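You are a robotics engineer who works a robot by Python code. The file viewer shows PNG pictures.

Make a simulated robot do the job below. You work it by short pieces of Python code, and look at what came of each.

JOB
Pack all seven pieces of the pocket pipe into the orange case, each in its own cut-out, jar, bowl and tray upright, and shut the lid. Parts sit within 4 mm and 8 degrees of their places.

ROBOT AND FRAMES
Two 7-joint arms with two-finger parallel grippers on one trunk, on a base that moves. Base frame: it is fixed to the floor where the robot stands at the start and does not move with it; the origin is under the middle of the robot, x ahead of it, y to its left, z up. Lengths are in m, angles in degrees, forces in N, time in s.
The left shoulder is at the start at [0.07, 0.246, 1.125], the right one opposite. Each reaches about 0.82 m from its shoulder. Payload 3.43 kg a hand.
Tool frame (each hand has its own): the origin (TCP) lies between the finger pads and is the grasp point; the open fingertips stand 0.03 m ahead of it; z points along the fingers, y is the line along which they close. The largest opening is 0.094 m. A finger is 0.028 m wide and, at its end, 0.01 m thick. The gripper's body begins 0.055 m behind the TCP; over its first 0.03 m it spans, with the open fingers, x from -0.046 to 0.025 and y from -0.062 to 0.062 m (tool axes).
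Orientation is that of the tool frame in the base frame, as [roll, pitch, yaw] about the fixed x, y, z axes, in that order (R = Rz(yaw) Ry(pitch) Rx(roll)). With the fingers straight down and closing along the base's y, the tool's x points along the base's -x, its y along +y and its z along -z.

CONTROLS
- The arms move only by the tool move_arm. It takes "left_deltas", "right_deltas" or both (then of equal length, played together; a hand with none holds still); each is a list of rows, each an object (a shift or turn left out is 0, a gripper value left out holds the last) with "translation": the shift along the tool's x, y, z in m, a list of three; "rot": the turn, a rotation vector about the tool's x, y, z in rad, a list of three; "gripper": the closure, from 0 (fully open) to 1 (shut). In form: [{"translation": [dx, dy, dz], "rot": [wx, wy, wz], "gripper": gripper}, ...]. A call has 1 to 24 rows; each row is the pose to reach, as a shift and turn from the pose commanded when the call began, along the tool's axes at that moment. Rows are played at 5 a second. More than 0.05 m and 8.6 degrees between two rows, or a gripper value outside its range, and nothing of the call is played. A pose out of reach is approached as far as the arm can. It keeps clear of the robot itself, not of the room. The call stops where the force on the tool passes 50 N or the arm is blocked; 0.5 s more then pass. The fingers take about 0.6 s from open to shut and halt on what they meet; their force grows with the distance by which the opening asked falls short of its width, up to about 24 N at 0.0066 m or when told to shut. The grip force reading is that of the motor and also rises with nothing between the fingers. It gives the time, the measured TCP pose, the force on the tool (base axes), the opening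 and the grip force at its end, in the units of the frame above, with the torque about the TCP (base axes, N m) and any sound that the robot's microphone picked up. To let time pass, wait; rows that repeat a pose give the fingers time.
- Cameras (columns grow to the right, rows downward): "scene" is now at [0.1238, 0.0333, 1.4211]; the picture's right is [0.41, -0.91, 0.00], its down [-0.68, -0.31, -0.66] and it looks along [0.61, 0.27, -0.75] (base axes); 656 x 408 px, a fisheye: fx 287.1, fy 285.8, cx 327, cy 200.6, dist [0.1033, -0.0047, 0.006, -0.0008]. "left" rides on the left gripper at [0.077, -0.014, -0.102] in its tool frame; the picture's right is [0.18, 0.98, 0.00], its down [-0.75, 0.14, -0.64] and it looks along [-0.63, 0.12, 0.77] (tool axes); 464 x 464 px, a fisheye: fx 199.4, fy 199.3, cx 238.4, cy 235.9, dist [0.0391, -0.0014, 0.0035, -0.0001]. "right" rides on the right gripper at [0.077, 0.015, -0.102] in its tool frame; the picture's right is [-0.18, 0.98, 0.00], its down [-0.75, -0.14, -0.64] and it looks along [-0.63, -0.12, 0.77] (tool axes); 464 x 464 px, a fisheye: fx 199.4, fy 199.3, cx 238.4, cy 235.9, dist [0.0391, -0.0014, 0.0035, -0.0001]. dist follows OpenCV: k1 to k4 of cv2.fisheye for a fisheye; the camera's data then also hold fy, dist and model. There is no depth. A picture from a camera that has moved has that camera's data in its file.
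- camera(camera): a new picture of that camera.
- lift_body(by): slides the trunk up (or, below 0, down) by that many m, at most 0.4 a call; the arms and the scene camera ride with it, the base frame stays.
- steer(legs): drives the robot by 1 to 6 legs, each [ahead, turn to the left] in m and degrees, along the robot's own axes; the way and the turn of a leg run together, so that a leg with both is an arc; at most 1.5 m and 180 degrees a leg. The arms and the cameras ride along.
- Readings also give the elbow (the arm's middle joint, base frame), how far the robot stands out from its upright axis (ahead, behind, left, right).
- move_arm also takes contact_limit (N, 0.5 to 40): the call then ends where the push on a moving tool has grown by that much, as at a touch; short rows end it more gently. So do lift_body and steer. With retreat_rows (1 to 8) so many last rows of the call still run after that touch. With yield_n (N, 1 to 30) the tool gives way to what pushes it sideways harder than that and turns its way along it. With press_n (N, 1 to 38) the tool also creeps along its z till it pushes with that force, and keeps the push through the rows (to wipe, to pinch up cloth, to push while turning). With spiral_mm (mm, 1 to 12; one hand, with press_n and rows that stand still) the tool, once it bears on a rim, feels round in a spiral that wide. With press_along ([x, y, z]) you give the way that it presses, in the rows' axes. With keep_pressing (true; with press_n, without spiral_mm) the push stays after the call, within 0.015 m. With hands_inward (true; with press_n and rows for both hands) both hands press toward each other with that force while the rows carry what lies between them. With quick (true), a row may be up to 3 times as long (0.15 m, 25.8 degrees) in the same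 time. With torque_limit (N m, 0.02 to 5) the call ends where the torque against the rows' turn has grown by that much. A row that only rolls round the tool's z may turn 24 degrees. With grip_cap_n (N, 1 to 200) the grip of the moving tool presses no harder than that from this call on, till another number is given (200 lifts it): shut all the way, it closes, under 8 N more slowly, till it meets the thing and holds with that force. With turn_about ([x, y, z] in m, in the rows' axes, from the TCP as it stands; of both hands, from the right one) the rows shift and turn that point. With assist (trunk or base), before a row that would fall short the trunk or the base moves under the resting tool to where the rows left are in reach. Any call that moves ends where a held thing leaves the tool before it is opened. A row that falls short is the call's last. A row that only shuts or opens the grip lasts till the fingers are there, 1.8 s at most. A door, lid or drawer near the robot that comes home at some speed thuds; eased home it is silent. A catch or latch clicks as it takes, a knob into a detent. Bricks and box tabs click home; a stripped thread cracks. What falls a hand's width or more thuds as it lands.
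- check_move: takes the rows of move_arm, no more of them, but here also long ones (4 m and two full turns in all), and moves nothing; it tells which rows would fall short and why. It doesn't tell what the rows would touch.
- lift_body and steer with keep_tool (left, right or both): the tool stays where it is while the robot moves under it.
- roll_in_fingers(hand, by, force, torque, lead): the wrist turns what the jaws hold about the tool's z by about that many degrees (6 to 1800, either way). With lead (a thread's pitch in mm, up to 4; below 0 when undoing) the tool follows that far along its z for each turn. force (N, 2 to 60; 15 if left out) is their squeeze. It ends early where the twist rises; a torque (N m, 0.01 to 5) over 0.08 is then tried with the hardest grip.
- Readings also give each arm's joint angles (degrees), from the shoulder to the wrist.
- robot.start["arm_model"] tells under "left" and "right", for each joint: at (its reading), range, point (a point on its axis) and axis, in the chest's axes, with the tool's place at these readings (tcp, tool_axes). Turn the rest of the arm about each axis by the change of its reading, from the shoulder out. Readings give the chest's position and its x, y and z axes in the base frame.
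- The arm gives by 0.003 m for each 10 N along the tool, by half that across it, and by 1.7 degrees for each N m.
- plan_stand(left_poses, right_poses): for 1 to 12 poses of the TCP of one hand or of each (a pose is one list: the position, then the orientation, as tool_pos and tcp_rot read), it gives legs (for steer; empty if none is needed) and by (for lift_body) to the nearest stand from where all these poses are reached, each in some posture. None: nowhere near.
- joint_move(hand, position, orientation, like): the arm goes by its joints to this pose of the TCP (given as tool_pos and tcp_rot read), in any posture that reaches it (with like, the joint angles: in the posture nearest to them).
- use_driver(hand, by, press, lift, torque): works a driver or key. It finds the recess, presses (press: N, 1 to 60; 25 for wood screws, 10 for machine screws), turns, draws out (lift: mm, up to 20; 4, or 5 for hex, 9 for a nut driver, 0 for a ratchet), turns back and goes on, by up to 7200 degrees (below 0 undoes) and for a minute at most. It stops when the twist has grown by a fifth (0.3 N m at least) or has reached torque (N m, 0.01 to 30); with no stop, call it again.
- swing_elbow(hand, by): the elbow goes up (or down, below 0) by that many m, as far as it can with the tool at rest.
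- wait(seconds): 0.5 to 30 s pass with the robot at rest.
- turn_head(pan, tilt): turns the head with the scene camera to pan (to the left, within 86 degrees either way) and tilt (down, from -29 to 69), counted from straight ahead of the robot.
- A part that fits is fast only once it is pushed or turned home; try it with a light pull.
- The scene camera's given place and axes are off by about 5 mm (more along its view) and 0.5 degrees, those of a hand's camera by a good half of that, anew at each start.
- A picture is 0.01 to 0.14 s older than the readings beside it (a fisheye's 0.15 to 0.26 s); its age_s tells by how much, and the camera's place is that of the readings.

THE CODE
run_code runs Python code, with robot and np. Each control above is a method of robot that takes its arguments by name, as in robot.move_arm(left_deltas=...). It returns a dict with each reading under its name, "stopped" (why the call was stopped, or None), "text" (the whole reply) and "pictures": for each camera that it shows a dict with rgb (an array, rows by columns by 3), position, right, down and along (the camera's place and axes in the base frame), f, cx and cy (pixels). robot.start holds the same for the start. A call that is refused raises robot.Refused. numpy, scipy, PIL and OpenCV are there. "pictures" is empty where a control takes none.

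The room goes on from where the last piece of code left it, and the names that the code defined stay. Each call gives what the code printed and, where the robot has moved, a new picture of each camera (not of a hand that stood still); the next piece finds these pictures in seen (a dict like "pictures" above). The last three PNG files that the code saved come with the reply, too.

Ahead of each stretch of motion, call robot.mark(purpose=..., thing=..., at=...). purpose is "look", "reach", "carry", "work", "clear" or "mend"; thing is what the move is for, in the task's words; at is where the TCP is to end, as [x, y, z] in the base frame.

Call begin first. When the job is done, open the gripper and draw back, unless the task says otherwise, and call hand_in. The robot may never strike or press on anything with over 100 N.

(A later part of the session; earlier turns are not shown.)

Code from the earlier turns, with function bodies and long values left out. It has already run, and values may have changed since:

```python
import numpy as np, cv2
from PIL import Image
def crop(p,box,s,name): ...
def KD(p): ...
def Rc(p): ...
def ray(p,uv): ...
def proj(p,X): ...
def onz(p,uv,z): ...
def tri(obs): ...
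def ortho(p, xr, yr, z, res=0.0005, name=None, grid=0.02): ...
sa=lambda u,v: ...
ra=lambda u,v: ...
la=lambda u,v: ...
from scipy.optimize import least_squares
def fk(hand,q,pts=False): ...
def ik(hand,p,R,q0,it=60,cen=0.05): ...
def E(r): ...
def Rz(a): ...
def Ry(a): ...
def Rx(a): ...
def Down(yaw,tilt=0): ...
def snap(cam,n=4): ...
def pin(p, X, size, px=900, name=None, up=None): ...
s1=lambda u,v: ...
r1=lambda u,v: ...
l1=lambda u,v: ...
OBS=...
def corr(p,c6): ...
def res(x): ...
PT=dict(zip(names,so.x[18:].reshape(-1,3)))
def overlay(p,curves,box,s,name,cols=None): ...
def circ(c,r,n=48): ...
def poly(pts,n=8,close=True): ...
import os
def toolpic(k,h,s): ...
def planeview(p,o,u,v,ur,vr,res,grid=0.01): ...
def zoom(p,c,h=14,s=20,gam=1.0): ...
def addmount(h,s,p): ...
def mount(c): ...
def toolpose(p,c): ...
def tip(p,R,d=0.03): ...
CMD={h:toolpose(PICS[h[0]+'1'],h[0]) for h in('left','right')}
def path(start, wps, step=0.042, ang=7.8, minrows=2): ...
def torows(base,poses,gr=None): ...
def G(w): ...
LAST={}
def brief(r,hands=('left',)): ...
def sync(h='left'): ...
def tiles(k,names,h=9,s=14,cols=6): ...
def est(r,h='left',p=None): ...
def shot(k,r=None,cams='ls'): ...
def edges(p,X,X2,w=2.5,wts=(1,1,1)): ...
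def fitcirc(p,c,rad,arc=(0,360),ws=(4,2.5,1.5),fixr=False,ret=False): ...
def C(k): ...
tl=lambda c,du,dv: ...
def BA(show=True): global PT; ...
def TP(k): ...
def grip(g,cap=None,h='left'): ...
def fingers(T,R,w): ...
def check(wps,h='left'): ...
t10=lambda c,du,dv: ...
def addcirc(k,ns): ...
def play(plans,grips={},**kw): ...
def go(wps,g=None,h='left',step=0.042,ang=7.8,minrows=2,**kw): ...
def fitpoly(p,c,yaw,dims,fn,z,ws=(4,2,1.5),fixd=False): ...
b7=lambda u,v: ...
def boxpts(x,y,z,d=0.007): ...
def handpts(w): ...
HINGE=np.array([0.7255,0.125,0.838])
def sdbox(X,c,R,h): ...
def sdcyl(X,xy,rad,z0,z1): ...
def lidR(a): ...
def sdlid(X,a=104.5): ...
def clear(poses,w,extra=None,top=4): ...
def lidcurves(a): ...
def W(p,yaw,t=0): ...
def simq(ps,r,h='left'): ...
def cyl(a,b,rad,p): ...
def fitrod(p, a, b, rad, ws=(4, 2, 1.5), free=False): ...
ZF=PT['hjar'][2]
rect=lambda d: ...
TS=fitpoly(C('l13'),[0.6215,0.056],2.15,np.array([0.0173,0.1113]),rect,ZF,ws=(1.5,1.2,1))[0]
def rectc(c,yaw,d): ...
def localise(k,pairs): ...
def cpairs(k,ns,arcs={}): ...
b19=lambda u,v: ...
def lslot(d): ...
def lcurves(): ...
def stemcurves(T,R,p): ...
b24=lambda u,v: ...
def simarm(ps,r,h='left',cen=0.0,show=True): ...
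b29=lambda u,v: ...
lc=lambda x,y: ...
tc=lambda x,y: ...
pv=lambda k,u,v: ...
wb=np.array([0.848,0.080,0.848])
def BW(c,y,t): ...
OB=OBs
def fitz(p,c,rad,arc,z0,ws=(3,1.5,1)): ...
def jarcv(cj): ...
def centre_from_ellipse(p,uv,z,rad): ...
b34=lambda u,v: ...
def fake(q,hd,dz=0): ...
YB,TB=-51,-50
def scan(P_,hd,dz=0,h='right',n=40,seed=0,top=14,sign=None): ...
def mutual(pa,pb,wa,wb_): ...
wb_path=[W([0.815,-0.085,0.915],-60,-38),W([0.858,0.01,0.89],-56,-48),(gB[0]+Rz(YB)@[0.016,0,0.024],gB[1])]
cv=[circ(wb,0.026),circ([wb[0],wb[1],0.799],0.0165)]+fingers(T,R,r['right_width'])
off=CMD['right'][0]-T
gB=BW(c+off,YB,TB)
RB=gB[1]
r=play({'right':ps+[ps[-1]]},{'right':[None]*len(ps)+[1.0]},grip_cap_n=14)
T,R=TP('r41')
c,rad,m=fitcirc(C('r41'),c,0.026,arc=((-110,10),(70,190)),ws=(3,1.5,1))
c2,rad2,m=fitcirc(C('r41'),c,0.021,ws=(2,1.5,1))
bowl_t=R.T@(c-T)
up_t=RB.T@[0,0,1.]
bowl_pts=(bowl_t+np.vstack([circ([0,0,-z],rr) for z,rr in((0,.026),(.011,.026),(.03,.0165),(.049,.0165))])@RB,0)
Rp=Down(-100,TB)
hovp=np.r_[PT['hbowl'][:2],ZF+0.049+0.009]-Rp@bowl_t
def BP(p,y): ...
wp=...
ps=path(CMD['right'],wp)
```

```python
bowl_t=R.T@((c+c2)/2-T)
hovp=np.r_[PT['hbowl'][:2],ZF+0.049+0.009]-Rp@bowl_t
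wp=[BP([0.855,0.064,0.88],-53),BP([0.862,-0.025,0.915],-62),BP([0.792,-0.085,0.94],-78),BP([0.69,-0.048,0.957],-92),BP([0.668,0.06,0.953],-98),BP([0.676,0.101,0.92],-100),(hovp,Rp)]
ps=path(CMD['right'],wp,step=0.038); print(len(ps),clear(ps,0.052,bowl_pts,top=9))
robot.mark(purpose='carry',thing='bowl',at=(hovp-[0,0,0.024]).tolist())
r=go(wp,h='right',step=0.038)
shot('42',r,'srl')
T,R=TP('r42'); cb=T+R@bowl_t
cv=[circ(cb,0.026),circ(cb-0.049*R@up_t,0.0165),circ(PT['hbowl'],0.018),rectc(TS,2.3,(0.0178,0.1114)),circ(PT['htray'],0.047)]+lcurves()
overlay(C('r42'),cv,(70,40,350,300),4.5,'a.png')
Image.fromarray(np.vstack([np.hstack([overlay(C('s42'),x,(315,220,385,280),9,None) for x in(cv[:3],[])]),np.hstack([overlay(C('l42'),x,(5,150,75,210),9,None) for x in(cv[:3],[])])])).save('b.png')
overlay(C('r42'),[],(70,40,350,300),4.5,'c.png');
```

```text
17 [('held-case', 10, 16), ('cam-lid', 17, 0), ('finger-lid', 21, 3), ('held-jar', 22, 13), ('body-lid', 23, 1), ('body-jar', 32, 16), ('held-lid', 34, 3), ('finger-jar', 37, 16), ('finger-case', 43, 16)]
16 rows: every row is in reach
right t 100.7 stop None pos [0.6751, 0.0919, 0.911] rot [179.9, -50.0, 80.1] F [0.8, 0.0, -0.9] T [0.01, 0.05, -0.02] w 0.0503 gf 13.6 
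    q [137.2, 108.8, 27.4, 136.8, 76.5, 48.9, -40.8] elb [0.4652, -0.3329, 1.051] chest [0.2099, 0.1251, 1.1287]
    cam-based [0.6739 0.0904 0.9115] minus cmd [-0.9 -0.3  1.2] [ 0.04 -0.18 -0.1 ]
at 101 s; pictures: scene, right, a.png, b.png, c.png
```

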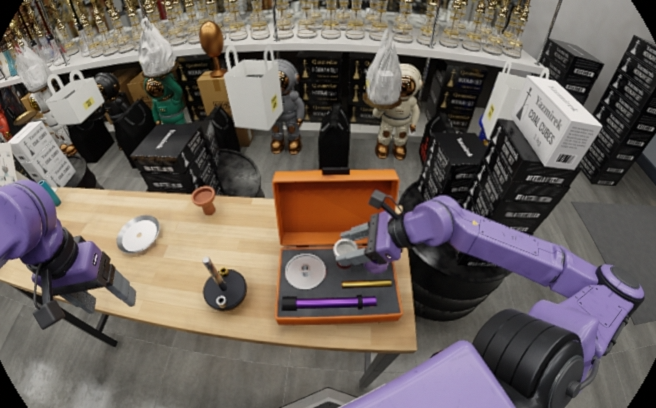

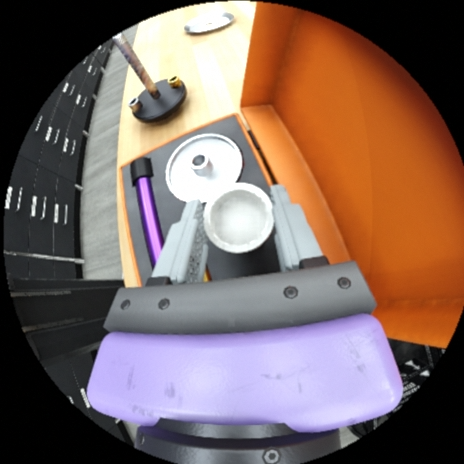

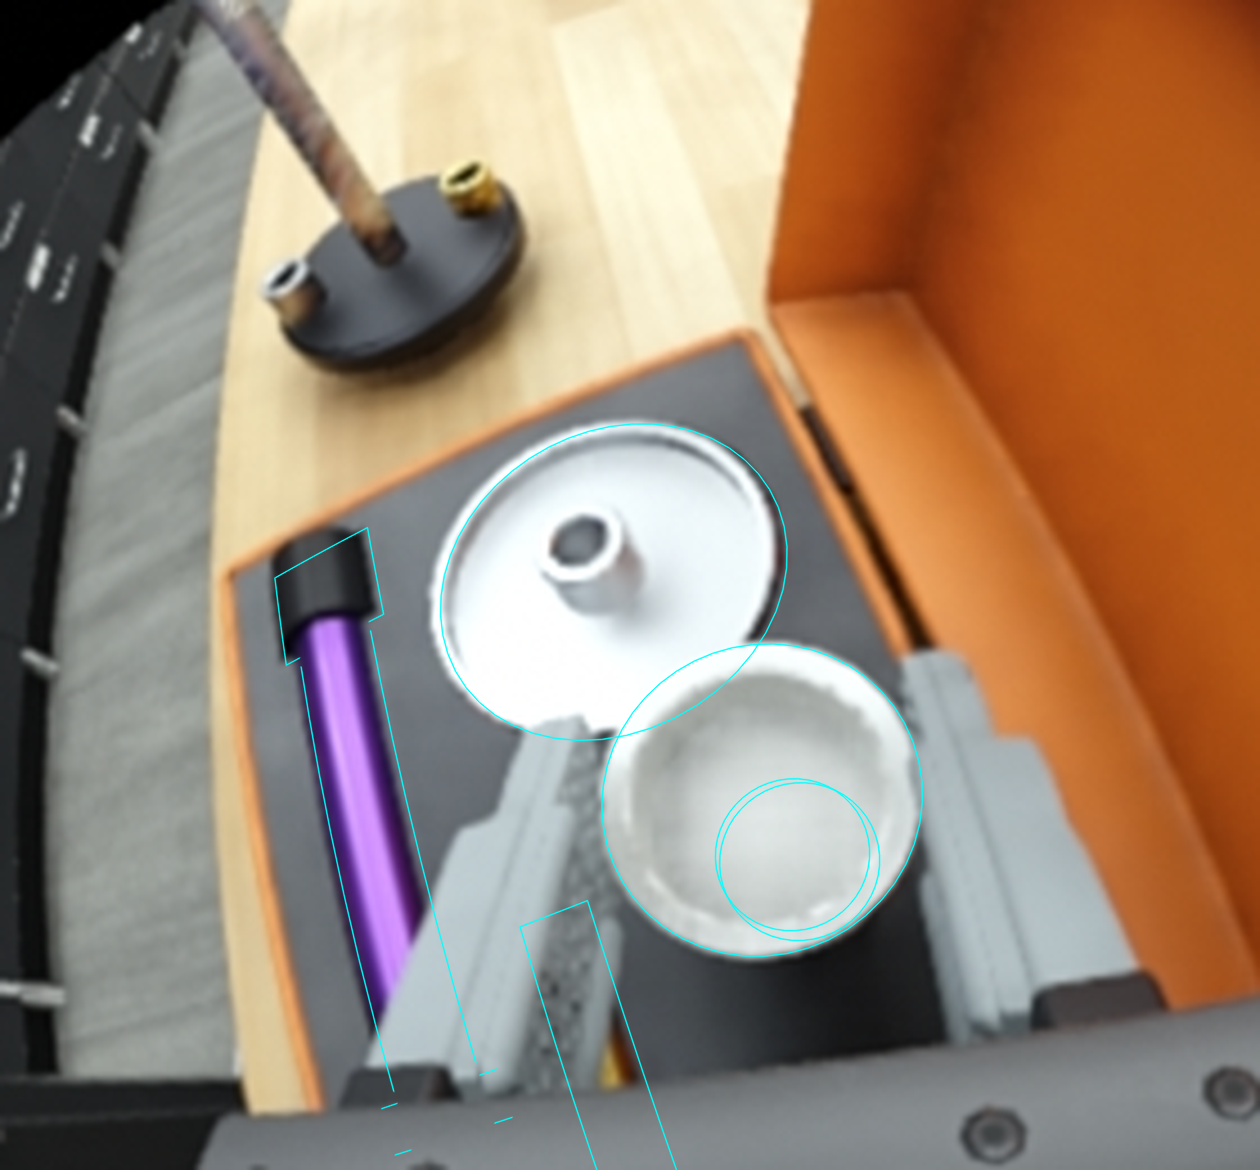

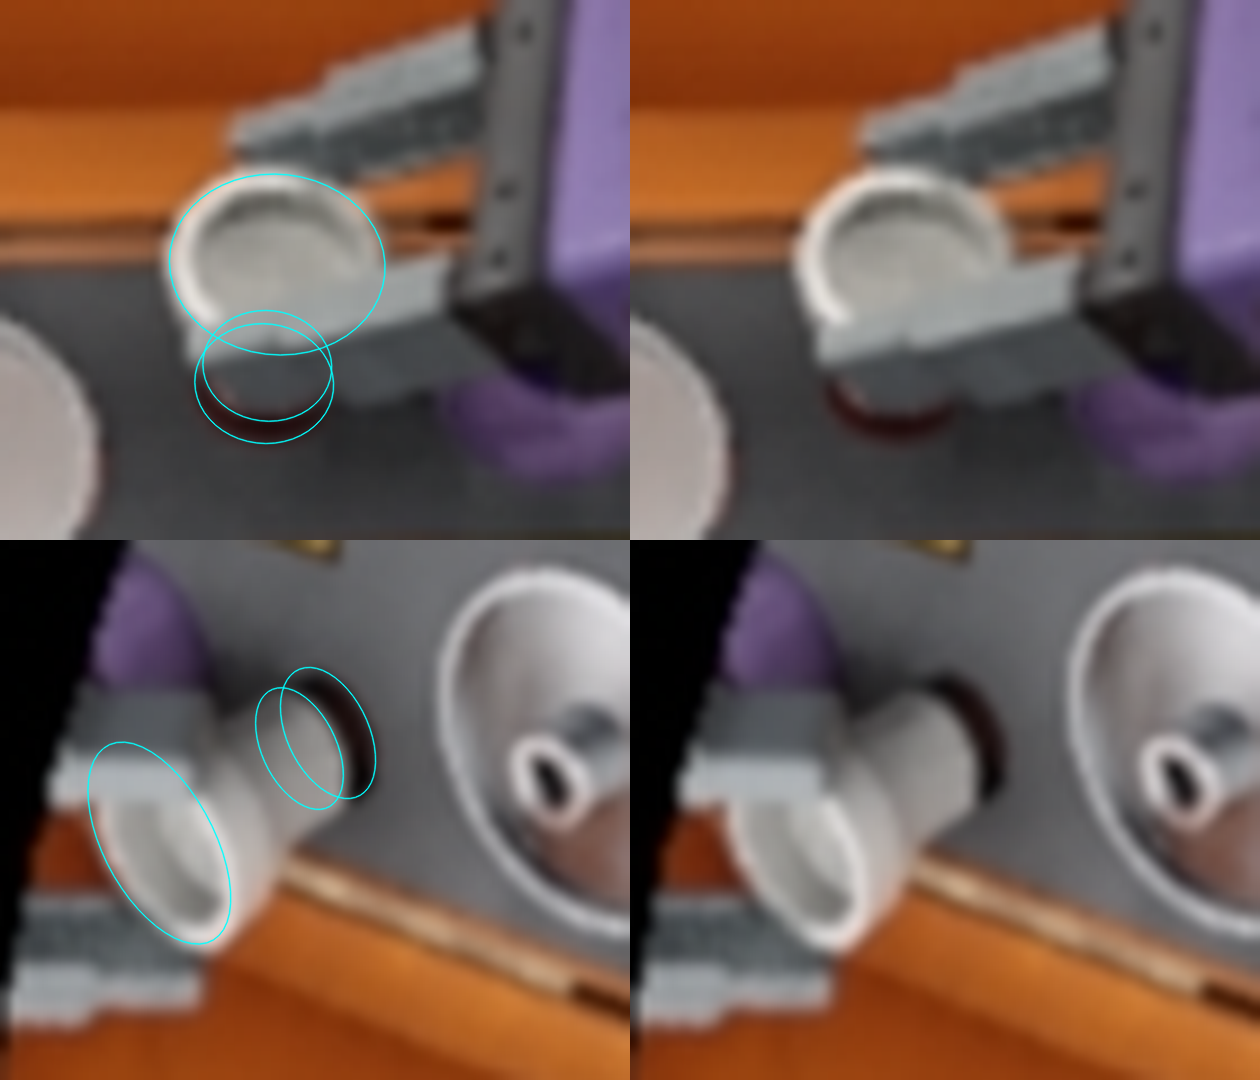

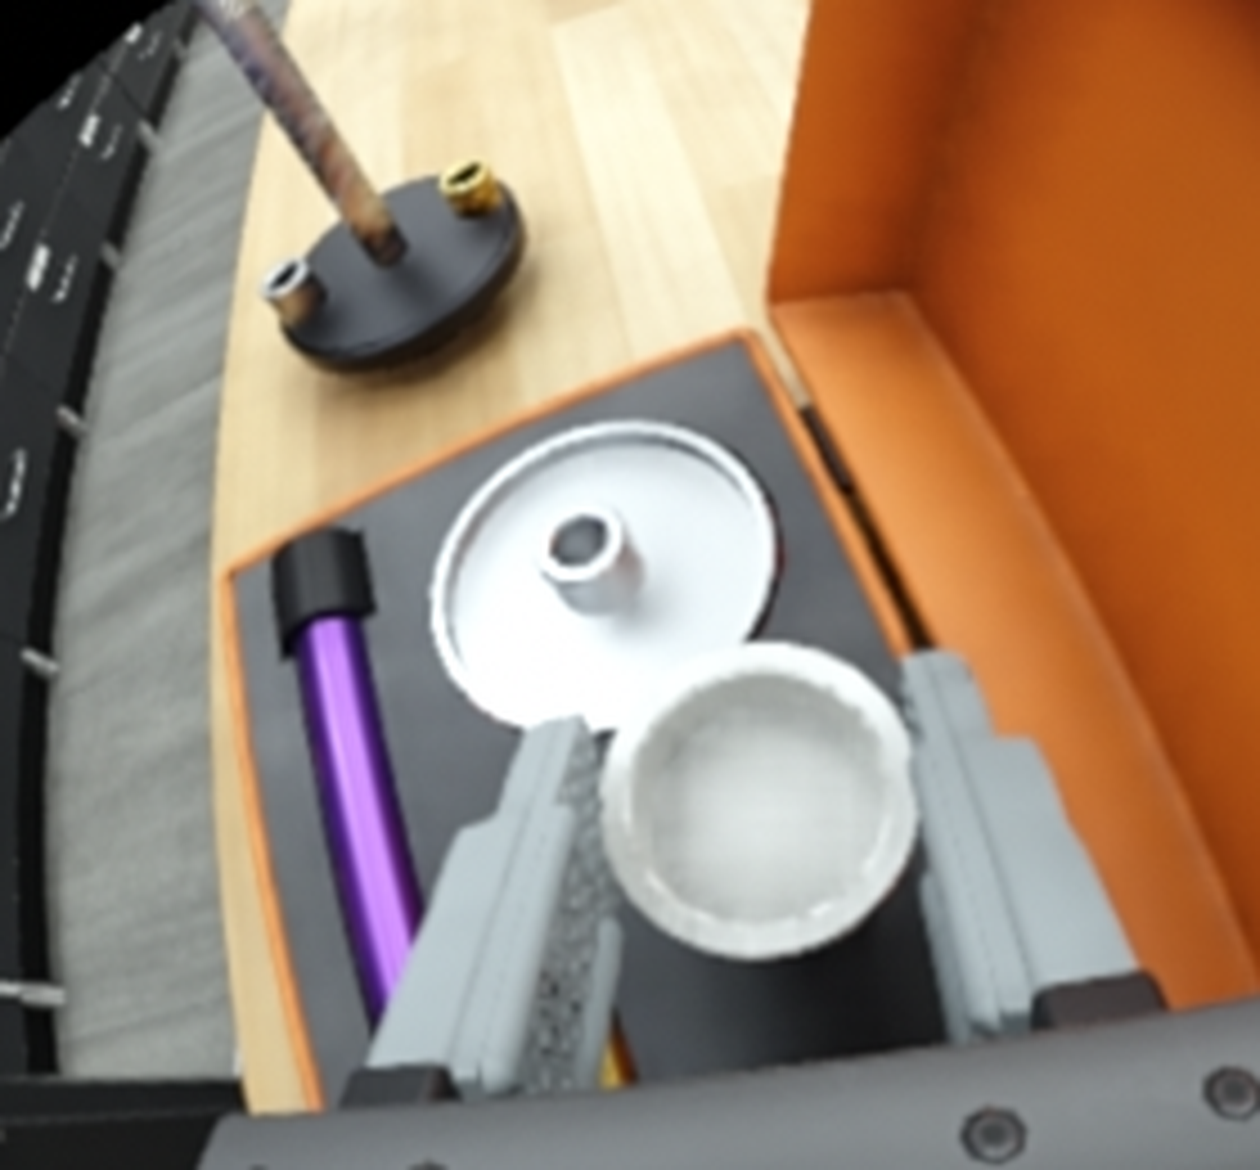

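```python
b42=lambda u,v:(70+(u+.5)/4.5-.5,40+(v+.5)/4.5-.5)
localise('l38',cpairs('l38',['hbowl']))
ct,rt,m=fitcirc(C('l38'),PT['htray']+[0,0,0.0012],0.046,arc=(20,300),ws=(2,1.2,1)); print('tray',ct,rt,m, ct-PT['htray'])
for k in('l34','l35'): print(k,fitcirc(C(k),ct,0.046,arc=(100,400),ws=(2,1.2,1)))
c42,rt,m=fitcirc(C('r42'),ct-[0.0015,0,0],0.046,arc=(-40,220),ws=(2,1.2,1)); print(c42,rt,m)
pairs=[(ct,proj(C('r42'),c42)),(PT['gport'],b42(464,177)),(PT['port'],b42(285,279)),(lc(.01675,-.016),b42(377,610)),(lc(-.01675,-.016),b42(280,661)),(PT['foamFL'],b42(232,577))]
localise('r42',pairs)
T,R=TP('r42'); cb=T+R@bowl_t; err=cb-0.049*R@up_t-PT['hbowl']; print(cb-PT['hbowl'],err)
ob=[]
for k,arc in(('s42',(-60,110)),('l42',(-70,110))):
    ck,_,_=fitcirc(C(k),ct,0.046,ws=(2,1.2,1)); cc,rr,m=fitcirc(C(k),cb,0.026,arc=arc,ws=(1.5,1.2,1),fixr=True); print(k,ck-ct,cc-cb,rr,m)
```

```text
hbowl [0.6772 0.1055 0.8392] 0.0178 0.1
loc l38 [-0.6  0.2  0.9] [ 0.06 -0.03 -0.  ] res [-0.  0.]
tray [0.6532 0.194  0.8404] 0.0467239029864953 0.0808881956794822 [-0.0004  0.0001  0.0012]
l34 (array([0.6531, 0.1942, 0.8404]), np.float64(0.046140657697435535), np.float64(0.09946574714504886))
l35 (array([0.6529, 0.1954, 0.8404]), np.float64(0.04666917171689435), np.float64(0.11161730987230753))
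[0.6512 0.1956 0.8404] 0.046688758098877695 0.0942764383401829
loc r42 [ 2.7  0.9 -0.4] [ 0.06 -0.09 -0.06] res [ 0.   0.1 -0.1  0.2 -0.6 -0.6 -0.1  0.5  0.2  0.4  0.6 -0.7]
[ 0.0013 -0.0018  0.059 ] [ 0.0014 -0.0017  0.01  ]
s42 [0.0006 0.0005 0.    ] [0.     0.0016 0.    ] 0.02600001315360351 0.09805661668406102
l42 [0.0012 0.     0.    ] [-0.0013  0.0044  0.    ] 0.026000015804358612 0.09938818138286565
at 101 s; pictures: none, as the robot has not moved
```

```python
p0=CMD['right'][0]; d=np.array([-0.001,0.0013,0]); goal=p0+d-[0,0,0.0245]
robot.mark(purpose='carry',thing='bowl',at=goal.tolist())
r=play({'right':[(p0+d-[0,0,0.005],Rp),(p0+d-[0,0,0.013],Rp),(p0+d-[0,0,0.020],Rp),(goal,Rp)]},contact_limit=4)
shot('43',r,'lsr'); print(goal,est(r,'right')[2])
Image.fromarray(np.vstack([np.hstack([overlay(C('s'+k),[],(315,220,385,280),9,None) for k in('42','43')]),np.hstack([overlay(C('l'+k),[],(5,150,75,210),9,None) for k in('42','43')])])).save('b.png')
Image.fromarray(np.hstack([overlay(C('r'+k),[],(165,130,315,280),4.7,None) for k in('42','43')])).save('a.png')
```

```text
right t 102.1 stop None pos [0.6739, 0.0923, 0.8866] rot [179.8, -50.0, 80.1] F [-0.8, -0.2, -1.1] T [-0.05, -0.01, -0.02] w 0.0503 gf 12.9 
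    q [137.6, 107.3, 22.0, 135.1, 76.3, 43.8, -40.7] elb [0.4733, -0.3326, 1.0532] chest [0.2098, 0.125, 1.1286]
    cam-based [0.6727 0.092  0.8858] minus cmd [-1.  -0.  -0.1] [ 0.07 -0.23  0.03]
[0.6737 0.0921 0.8859] (array([0.6727, 0.092 , 0.8858]), array([0.6739, 0.0923, 0.8866]), array([0.675 , 0.0921, 0.8868]))
at 102 s; pictures: scene, right, b.png, a.png
```

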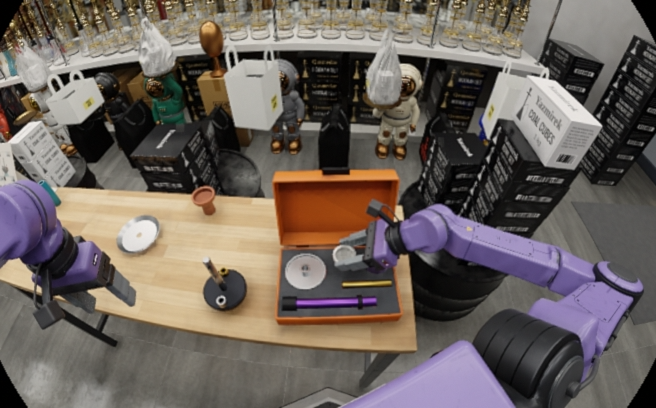

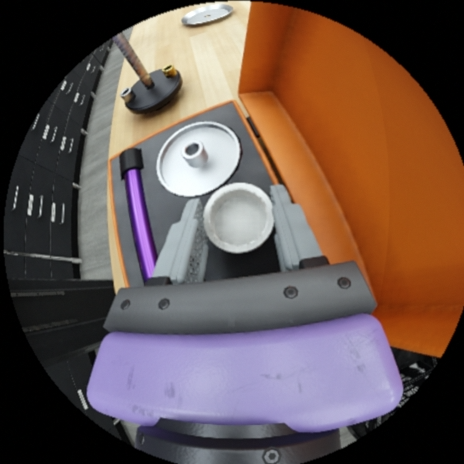

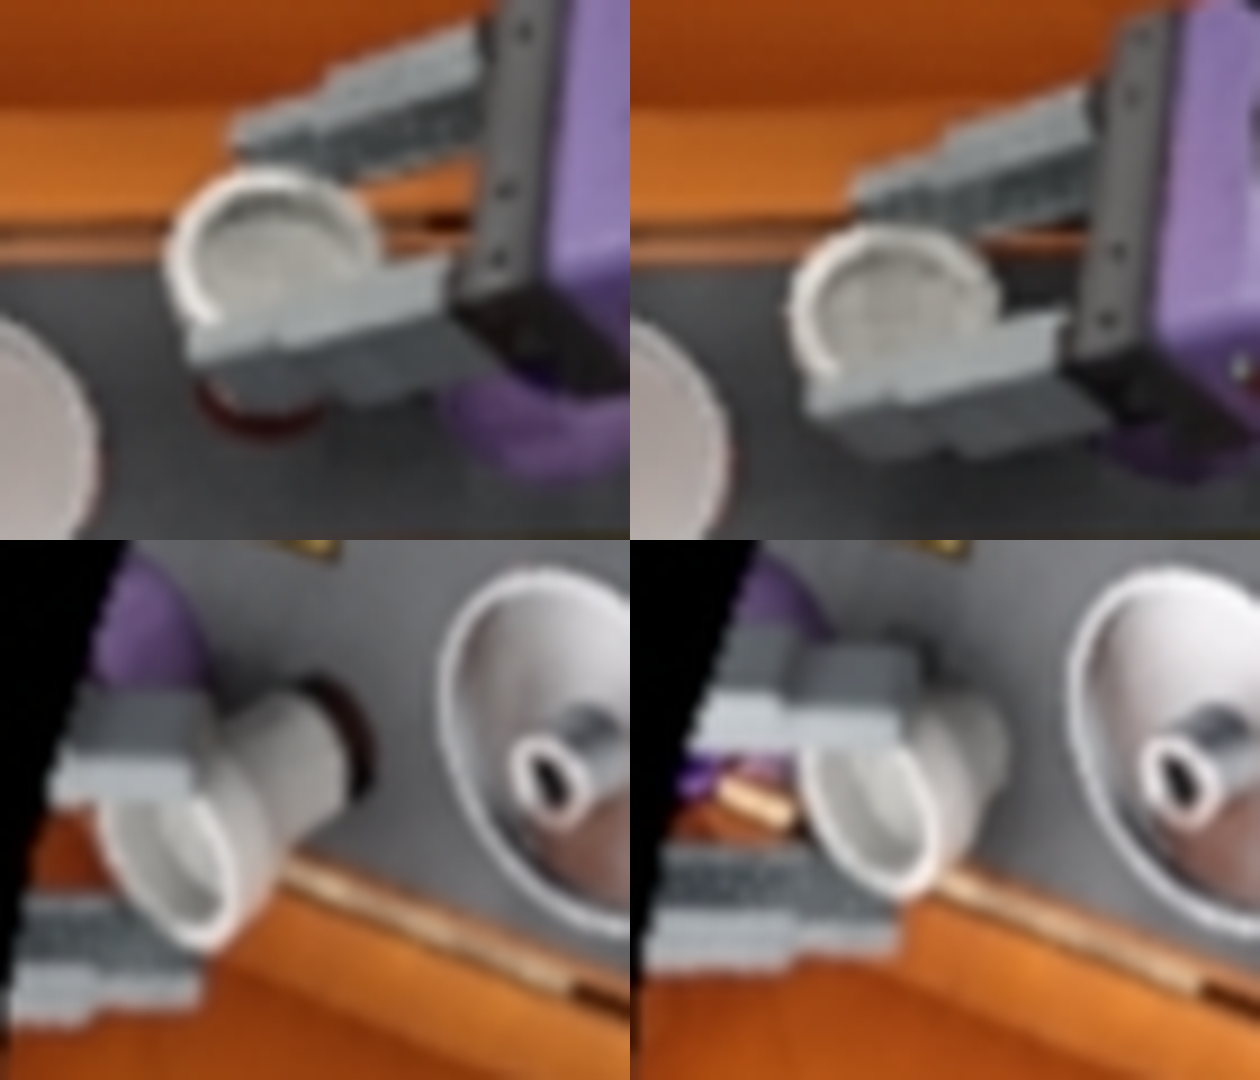

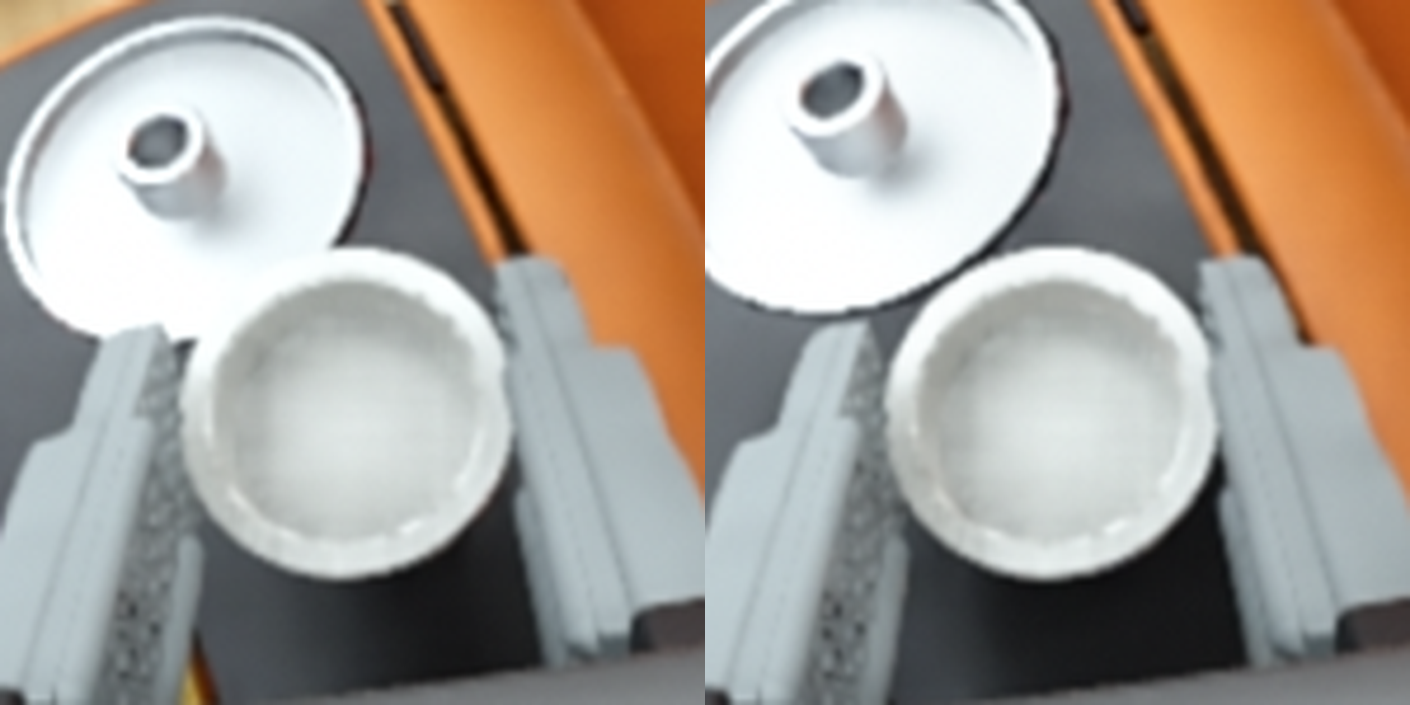

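```python
robot.mark(purpose='clear',thing='bowl',at=CMD['right'][0].tolist())
r=grip(G(0.063),h='right')
shot('44',r,'lsr')
Image.fromarray(np.hstack([overlay(C('r'+k),[],(165,130,315,280),4.7,None) for k in('43','44')])).save('a.png')
tabc=HINGE+lidR(104.5)@[-0.187,0,0.022]
ks=('s3','s39','s40','l1','l2','l39','l32','l27')
TV={k:pin(C(k),tabc,0.11,370) for k in ks}
ims=[TV[k][0] for k in ks]
Image.fromarray(np.vstack([np.hstack(ims[:4]),np.hstack(ims[4:])])).save('b.png')
ims=[]
for k in('l7','l13','l34'):
    ortho(C(k),(0.70,0.75),(-0.02,0.27),ZF,0.0002,'t.png',0.01); ims.append(np.array(Image.open('t.png')))
os.remove('t.png'); Image.fromarray(np.vstack(ims)).save('c.png')
```

```text
right t 102.7 stop None pos [0.6741, 0.0924, 0.8865] rot [179.7, -50.1, 80.2] F [0.6, 0.4, -0.3] T [0.02, 0.0, -0.03] w 0.0631 gf 0.1 
    q [137.7, 107.3, 21.9, 135.0, 76.3, 43.7, -40.7] elb [0.4733, -0.3326, 1.0532] chest [0.2096, 0.125, 1.1287]
    cam-based [0.6729 0.0921 0.8857] minus cmd [-0.9 -0.  -0.1] [ 0.06 -0.24  0.03]
NOTE left_mean force [-0.03, -0.31, 0.05]
NOTE right_mean force [-0.14, 0.36, -0.98]
at 103 s; pictures: scene, right, a.png, b.png, c.png
```

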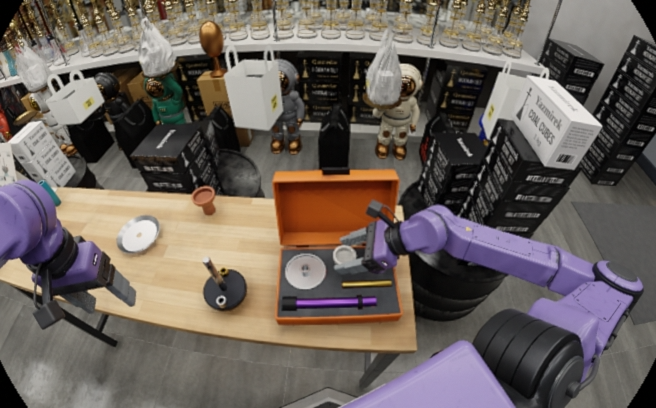

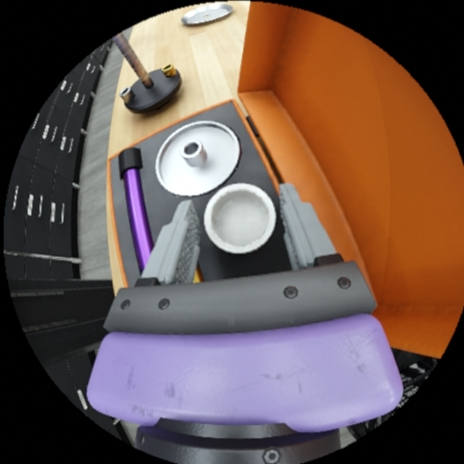

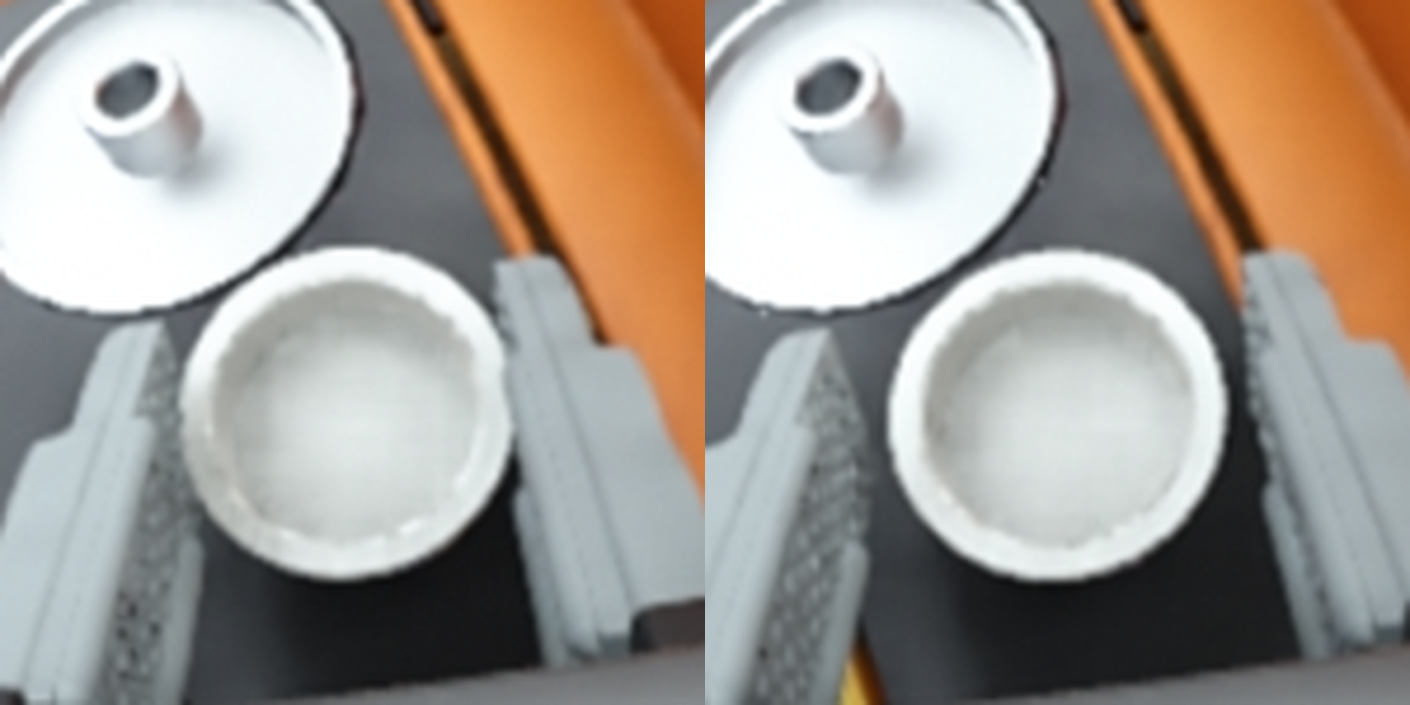

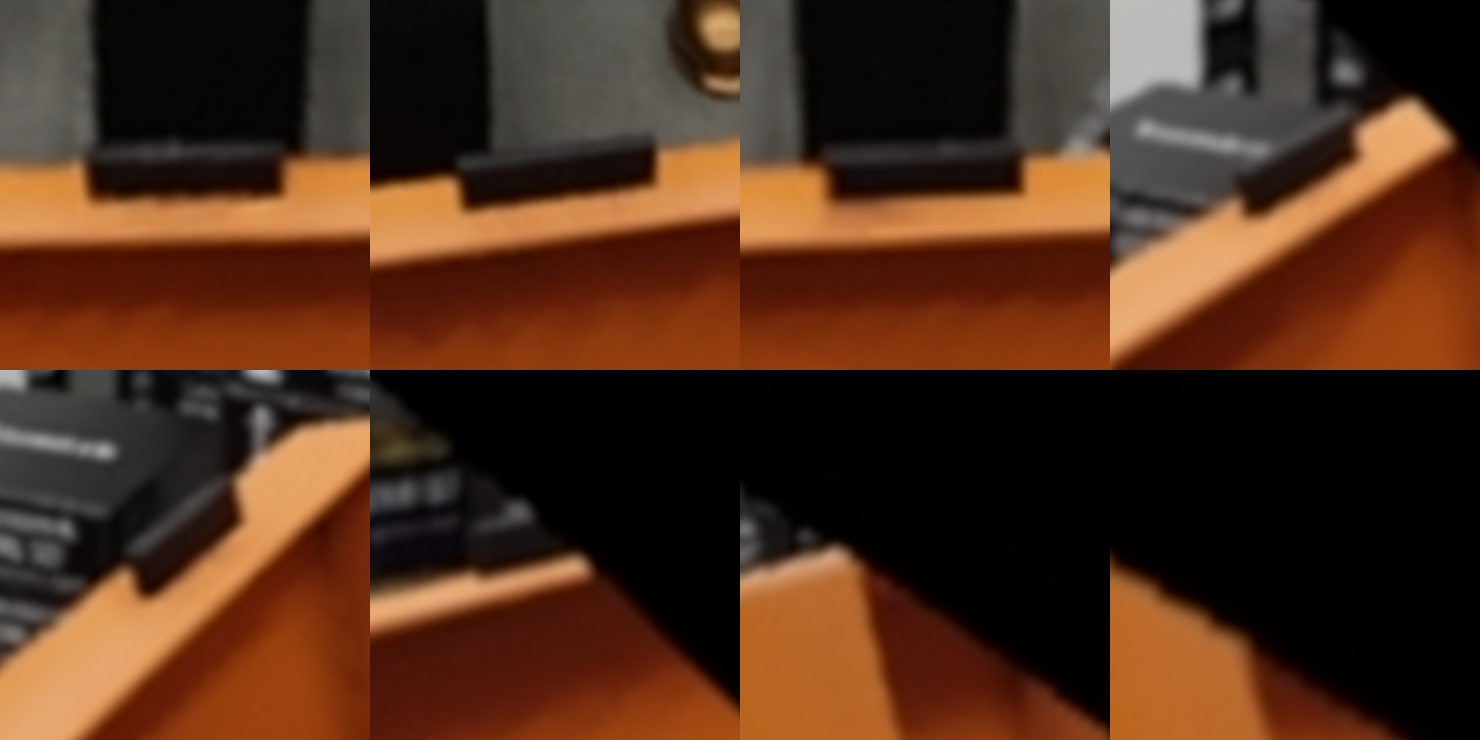

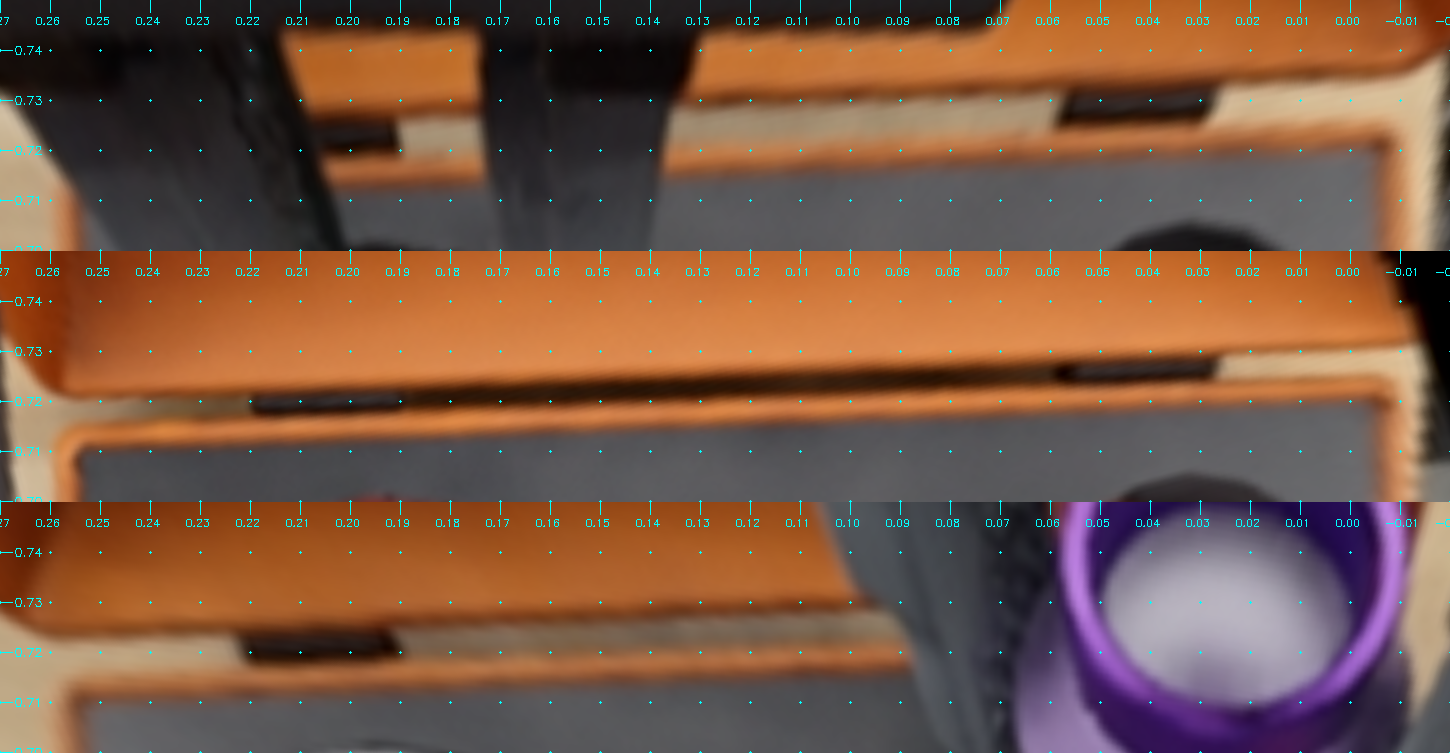

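```python
CY=2.3; HINGE=np.array([0.7245,0.1245,0.8395])
tv=lambda k,u,v:TV[k][1][v%370,u%370]
TO=[('s3',(0,0,1),91,199),('s3',(0,0,-1),281,198),('s3',(1,0,1),85,156),('s3',(1,0,-1),284,155),('s3',(1,1,1),88,143),('s3',(1,1,-1),282,142),
('s39',(0,0,1),466,209),('s39',(0,0,-1),656,182),('s39',(1,0,1),458,168),('s39',(1,0,-1),658,148),('s39',(1,1,1),460,156),('s39',(1,1,-1),654,136),
('l1',(0,0,1),1249,216),('l1',(0,0,-1),1362,151),('l1',(1,0,1),1243,186),('l1',(1,1,1),1232,178),
('l2',(0,0,1),147,598),('l2',(0,0,-1),243,519),('l2',(1,0,1),138,560),('l2',(1,0,-1),238,485),('l2',(1,1,1),125,552),('l2',(0,1,1),135,588)]
def res(x):
    a,r0,hh,u0,th,hw,yc,dep=x; R=lidR(a*1000); o=[]
    for k,(top,back,s),u,v in TO: o+=list(proj(C(k),HINGE+R@[-r0-top*hh,yc+s*hw,u0+back*th])-tv(k,u,v))
    for n,z in(('lidTLin',0.001),('lidTLout',dep)):
        for k,uv in OBS[n].items(): o+=list(proj(C(k),HINGE+R@[-r0+0.001,0.133,z])-uv)
    o.append((r0-0.1815)/0.002)
    return o
so=least_squares(res,[0.1045,0.1815,0.016,0.02,0.007,0.03,0,0.048],x_scale=0.001); print(so.x,np.abs(so.fun).max())
for k,uv in(('r39',(140+818/4.6-.5,541/4.6-.5)),('r40',(135,248)),('r41',(127,262))): pass
X,e=tri([(C('r39'),(140+818/4.6-.5,541/4.6-.5)),(C('r40'),(135,248)),(C('r41'),(127,262))]); print(lidR(so.x[0]*1000).T@(X-HINGE),e)
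```

```text
[ 0.1031  0.183   0.0132  0.0242  0.006   0.0292 -0.0009  0.049 ] 2.1570833619611847
[-0.0031 -0.1329  0.042 ] [[0.1, 0.5], [1.5, -0.7], [-1.7, 0.2]]
at 103 s; pictures: none, as the robot has not moved
```

```python
A0=103.5; TABU=0.0262; PIV=np.array([0.009,0,0.0253])
def lidpose(a,t,dr=0.0,yaw=CY-180):
    R=Down(yaw,t); return (HINGE+lidR(a)@[-(0.1825+0.009+dr),-0.0007,TABU]-R@PIV,R)
def tilt_of(a): return np.interp(a,[0,A0],[-16,A0-90+2])
arc=[lidpose(a,tilt_of(a)) for a in np.linspace(A0,0,15)]
for dz in(0.0,0.12):
    start=(CMD['right'][0]+[0,0,0.12],CMD['right'][1])
    wp=[W([0.715,0.12,1.045],-135,-22),lidpose(A0,tilt_of(A0),0.03)]
    ps=path(start,wp); f=fake(r['right_joint angles'],25.5,dz)
    print(dz,len(ps),clear(ps,0.078)); simarm(ps+arc,f,'right',cen=0.01)
for a,P_ in zip(np.linspace(A0,0,15),arc):
    print(round(a),{n:round(1000*(sdlid(X@P_[1].T+P_[0],a).min()-rad)) for n,(X,rad) in handpts(0.07).items()})
```

```text
0.0 16 [('finger-lid', 17, 12), ('body-lid', 58, 0), ('neck-lid', 107, 0), ('wrist-lid', 118, 0)]
0 [141. 105.  45. 141.  80.  64. -32.] 0.0 [ 0.48 -0.33  1.07] {'post': 396, 'lid': 124, 'table': 216}
2 [142.  93.  51. 140.  76.  71. -12.] 0.0 [ 0.52 -0.32  1.12] {'post': 390, 'lid': 158, 'table': 264}
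4 [142.  80.  56. 135.  75.  80.   2.] 0.0 [ 0.55 -0.3   1.18] {'post': 382, 'lid': 189, 'table': 319}
6 [141.  68.  58. 127.  75.  90.  10.] 0.0 [ 0.57 -0.26  1.22] {'post': 369, 'lid': 201, 'table': 362}
8 [138.  60.  59. 117.  79.  97.  14.] 0.0 [ 0.59 -0.23  1.24] {'post': 365, 'lid': 191, 'table': 382}
10 [134.  53.  59. 104.  84. 104.  15.] 0.0 [ 0.61 -0.2   1.25] {'post': 368, 'lid': 181, 'table': 394}
12 [130.  45.  57.  90.  88. 112.  14.] 0.0 [ 0.62 -0.16  1.26] {'post': 380, 'lid': 176, 'table': 400}
14 [127.  40.  55.  79.  90. 119.  12.] 0.0 [ 0.63 -0.13  1.26] {'post': 393, 'lid': 173, 'table': 401}
16 [124.  41.  56.  80.  91. 115.  15.] 0.0 [ 0.63 -0.13  1.25] {'post': 374, 'lid': 146, 'table': 371}
18 [130.  48.  58.  97.  89. 111.  28.] 0.0 [ 0.62 -0.17  1.25] {'post': 355, 'lid': 158, 'table': 387}
20 [133.  53.  60. 111.  87. 108.  40.] 0.0 [ 0.61 -0.2   1.25] {'post': 335, 'lid': 172, 'table': 388}
22 [134.  57.  62. 124.  84. 104.  52.] 0.0 [ 0.6  -0.21  1.24] {'post': 315, 'lid': 190, 'table': 375}
24 [133.  58.  64. 136.  80. 100.  65.] 0.0 [ 0.6  -0.22  1.24] {'post': 297, 'lid': 206, 'table': 349}
26 [129.  56.  63. 144.  73.  95.  79.] 0.016 [ 0.61 -0.2   1.24] {'post': 279, 'lid': 218, 'table': 311}
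28 [125.  51.  60. 144.  61.  91.  93.] 0.092 [ 0.63 -0.18  1.23] {'post': 265, 'lid': 211, 'table': 265}
30 [118.  42.  53. 144.  45.  89. 108.] 0.115 [ 0.64 -0.13  1.22] {'post': 254, 'lid': 191, 'table': 212}
0.12 16 [('finger-lid', 17, 12), ('body-lid', 58, 0), ('neck-lid', 107, 0), ('wrist-lid', 118, 0)]
0 [137. 105.  23. 136.  73.  45. -33.] 0.0 [ 0.48 -0.33  1.18] {'post': 396, 'lid': 124, 'table': 281}
2 [140.  95.  28. 139.  61.  52.  -7.] 0.0 [ 0.51 -0.32  1.22] {'post': 390, 'lid': 158, 'table': 327}
4 [141.  79.  33. 138.  61.  60.  14.] 0.0 [ 0.55 -0.29  1.29] {'post': 382, 'lid': 189, 'table': 368}
6 [139.  66.  39. 132.  66.  68.  25.] 0.0 [ 0.58 -0.25  1.33] {'post': 369, 'lid': 201, 'table': 392}
8 [134.  58.  43. 122.  77.  74.  27.] 0.0 [ 0.6  -0.22  1.35] {'post': 365, 'lid': 191, 'table': 402}
10 [129.  52.  46. 110.  86.  81.  26.] 0.0 [ 0.62 -0.19  1.36] {'post': 368, 'lid': 181, 'table': 406}
12 [124.  45.  48.  95.  94.  90.  24.] 0.0 [ 0.63 -0.15  1.35] {'post': 380, 'lid': 177, 'table': 406}
14 [120.  40.  48.  84.  98.  97.  21.] 0.0 [ 0.64 -0.13  1.35] {'post': 393, 'lid': 178, 'table': 402}
16 [116.  40.  48.  83.  98.  95.  23.] 0.0 [ 0.65 -0.12  1.33] {'post': 374, 'lid': 149, 'table': 371}
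18 [122.  46.  48. 101.  94.  90.  36.] 0.0 [ 0.63 -0.16  1.35] {'post': 355, 'lid': 158, 'table': 387}
20 [126.  51.  48. 115.  88.  85.  50.] 0.0 [ 0.62 -0.18  1.35] {'post': 335, 'lid': 172, 'table': 388}
22 [128.  53.  47. 128.  80.  81.  64.] 0.0 [ 0.62 -0.19  1.35] {'post': 315, 'lid': 190, 'table': 375}
24 [126.  51.  46. 138.  70.  77.  80.] 0.0 [ 0.62 -0.18  1.35] {'post': 297, 'lid': 206, 'table': 349}
26 [120.  45.  45. 144.  57.  74.  97.] 0.0 [ 0.64 -0.15  1.34] {'post': 279, 'lid': 222, 'table': 311}
28 [111.  36.  42. 144.  40.  75. 114.] 0.007 [ 0.66 -0.11  1.32] {'post': 265, 'lid': 224, 'table': 265}
30 [101.  27.  39. 141.  24.  80. 125.] 0.0 [ 0.67 -0.06  1.28] {'post': 254, 'lid': 201, 'table': 212}
104 {'finger': 4, 'body': 74, 'wrist': 143, 'neck': 111, 'cam': 123}
96 {'finger': 4, 'body': 74, 'wrist': 143, 'neck': 111, 'cam': 123}
89 {'finger': 4, 'body': 74, 'wrist': 143, 'neck': 111, 'cam': 123}
81 {'finger': 4, 'body': 74, 'wrist': 143, 'neck': 111, 'cam': 122}
74 {'finger': 4, 'body': 74, 'wrist': 143, 'neck': 111, 'cam': 120}
67 {'finger': 4, 'body': 74, 'wrist': 143, 'neck': 111, 'cam': 118}
59 {'finger': 4, 'body': 74, 'wrist': 143, 'neck': 111, 'cam': 116}
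52 {'finger': 4, 'body': 74, 'wrist': 143, 'neck': 111, 'cam': 114}
44 {'finger': 4, 'body': 73, 'wrist': 143, 'neck': 111, 'cam': 112}
37 {'finger': 4, 'body': 71, 'wrist': 142, 'neck': 111, 'cam': 110}
30 {'finger': 4, 'body': 69, 'wrist': 140, 'neck': 108, 'cam': 109}
22 {'finger': 4, 'body': 66, 'wrist': 138, 'neck': 106, 'cam': 108}
15 {'finger': 4, 'body': 65, 'wrist': 136, 'neck': 104, 'cam': 106}
7 {'finger': 4, 'body': 63, 'wrist': 134, 'neck': 102, 'cam': 105}
0 {'finger': 4, 'body': 61, 'wrist': 132, 'neck': 101, 'cam': 102}
at 103 s; pictures: none, as the robot has not moved
```

```python
def tilt_of(a): return np.interp(a,[0,A0],[-4,A0-90+2])
arc=[lidpose(a,tilt_of(a)) for a in np.linspace(A0,0,15)]
q=simarm(ps,fake(r['right_joint angles'],25.5,0.12),'right',cen=0.01,show=False); simarm(arc,fake(q,25.5,0.12),'right',cen=0.01)
print(clear([(CMD['right'][0]+[0,0,z],CMD['right'][1]) for z in np.linspace(0,0.12,7)],0.063))
robot.mark(purpose='clear',thing='bowl',at=(CMD['right'][0]+[0,0,0.12]).tolist())
r=robot.lift_body(by=0.12); LAST['r']=r
for h in CMD: CMD[h]=(CMD[h][0]+[0,0,0.12],CMD[h][1]); print(h,CMD[h][0],est(r,h)[2])
brief(r,('right',))
shot('45',r,'lsr')
overlay(C('s45'),[],(265,170,420,340),6,'a.png'); overlay(C('r45'),[],(140,150,330,300),6,'b.png');
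```

```text
0 [116.  40.  48.  83.  98.  95.  23.] 0.0 [ 0.65 -0.12  1.33] {'post': 374, 'lid': 149, 'table': 371}
2 [122.  46.  48.  99.  95.  91.  35.] 0.0 [ 0.64 -0.16  1.35] {'post': 357, 'lid': 156, 'table': 386}
4 [125.  50.  49. 113.  90.  87.  46.] 0.0 [ 0.63 -0.18  1.35] {'post': 337, 'lid': 167, 'table': 386}
6 [126.  53.  48. 124.  85.  83.  58.] 0.0 [ 0.62 -0.19  1.35] {'post': 317, 'lid': 179, 'table': 374}
8 [124.  53.  48. 133.  78.  78.  71.] 0.0 [ 0.63 -0.19  1.34] {'post': 296, 'lid': 189, 'table': 349}
10 [119.  49.  46. 139.  68.  73.  86.] 0.0 [ 0.64 -0.17  1.33] {'post': 275, 'lid': 197, 'table': 314}
12 [112.  43.  43. 141.  55.  69. 100.] 0.0 [ 0.65 -0.14  1.31] {'post': 256, 'lid': 203, 'table': 271}
14 [103.  37.  41. 138.  41.  68. 112.] 0.0 [ 0.66 -0.11  1.28] {'post': 240, 'lid': 190, 'table': 222}
[('body-jar', 7, 0), ('finger-lid', 15, 0), ('finger-case', 17, 0), ('finger-jar', 21, 0)]
left [0.4744 0.4956 1.1701] (array([0.4749, 0.4971, 1.1686]), array([0.4755, 0.4958, 1.169 ]), array([0.4741, 0.4963, 1.1697]))
right [0.6737 0.0921 1.0059] (array([0.6748, 0.0915, 1.0057]), array([0.6727, 0.0909, 1.005 ]), array([0.6735, 0.0921, 1.0058]))
right t 104.8 stop None pos [0.6727, 0.0909, 1.005] rot [179.9, -50.0, 80.1] F [0.9, -0.5, -1.6] T [0.0, 0.0, 0.0] w 0.0631 gf 0.2 
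    q [137.7, 107.5, 21.9, 135.1, 76.1, 44.0, -40.8] elb [0.4683, -0.3329, 1.1709] chest [0.2084, 0.1253, 1.248]
at 105 s; pictures: scene, right, left, a.png, b.png
```

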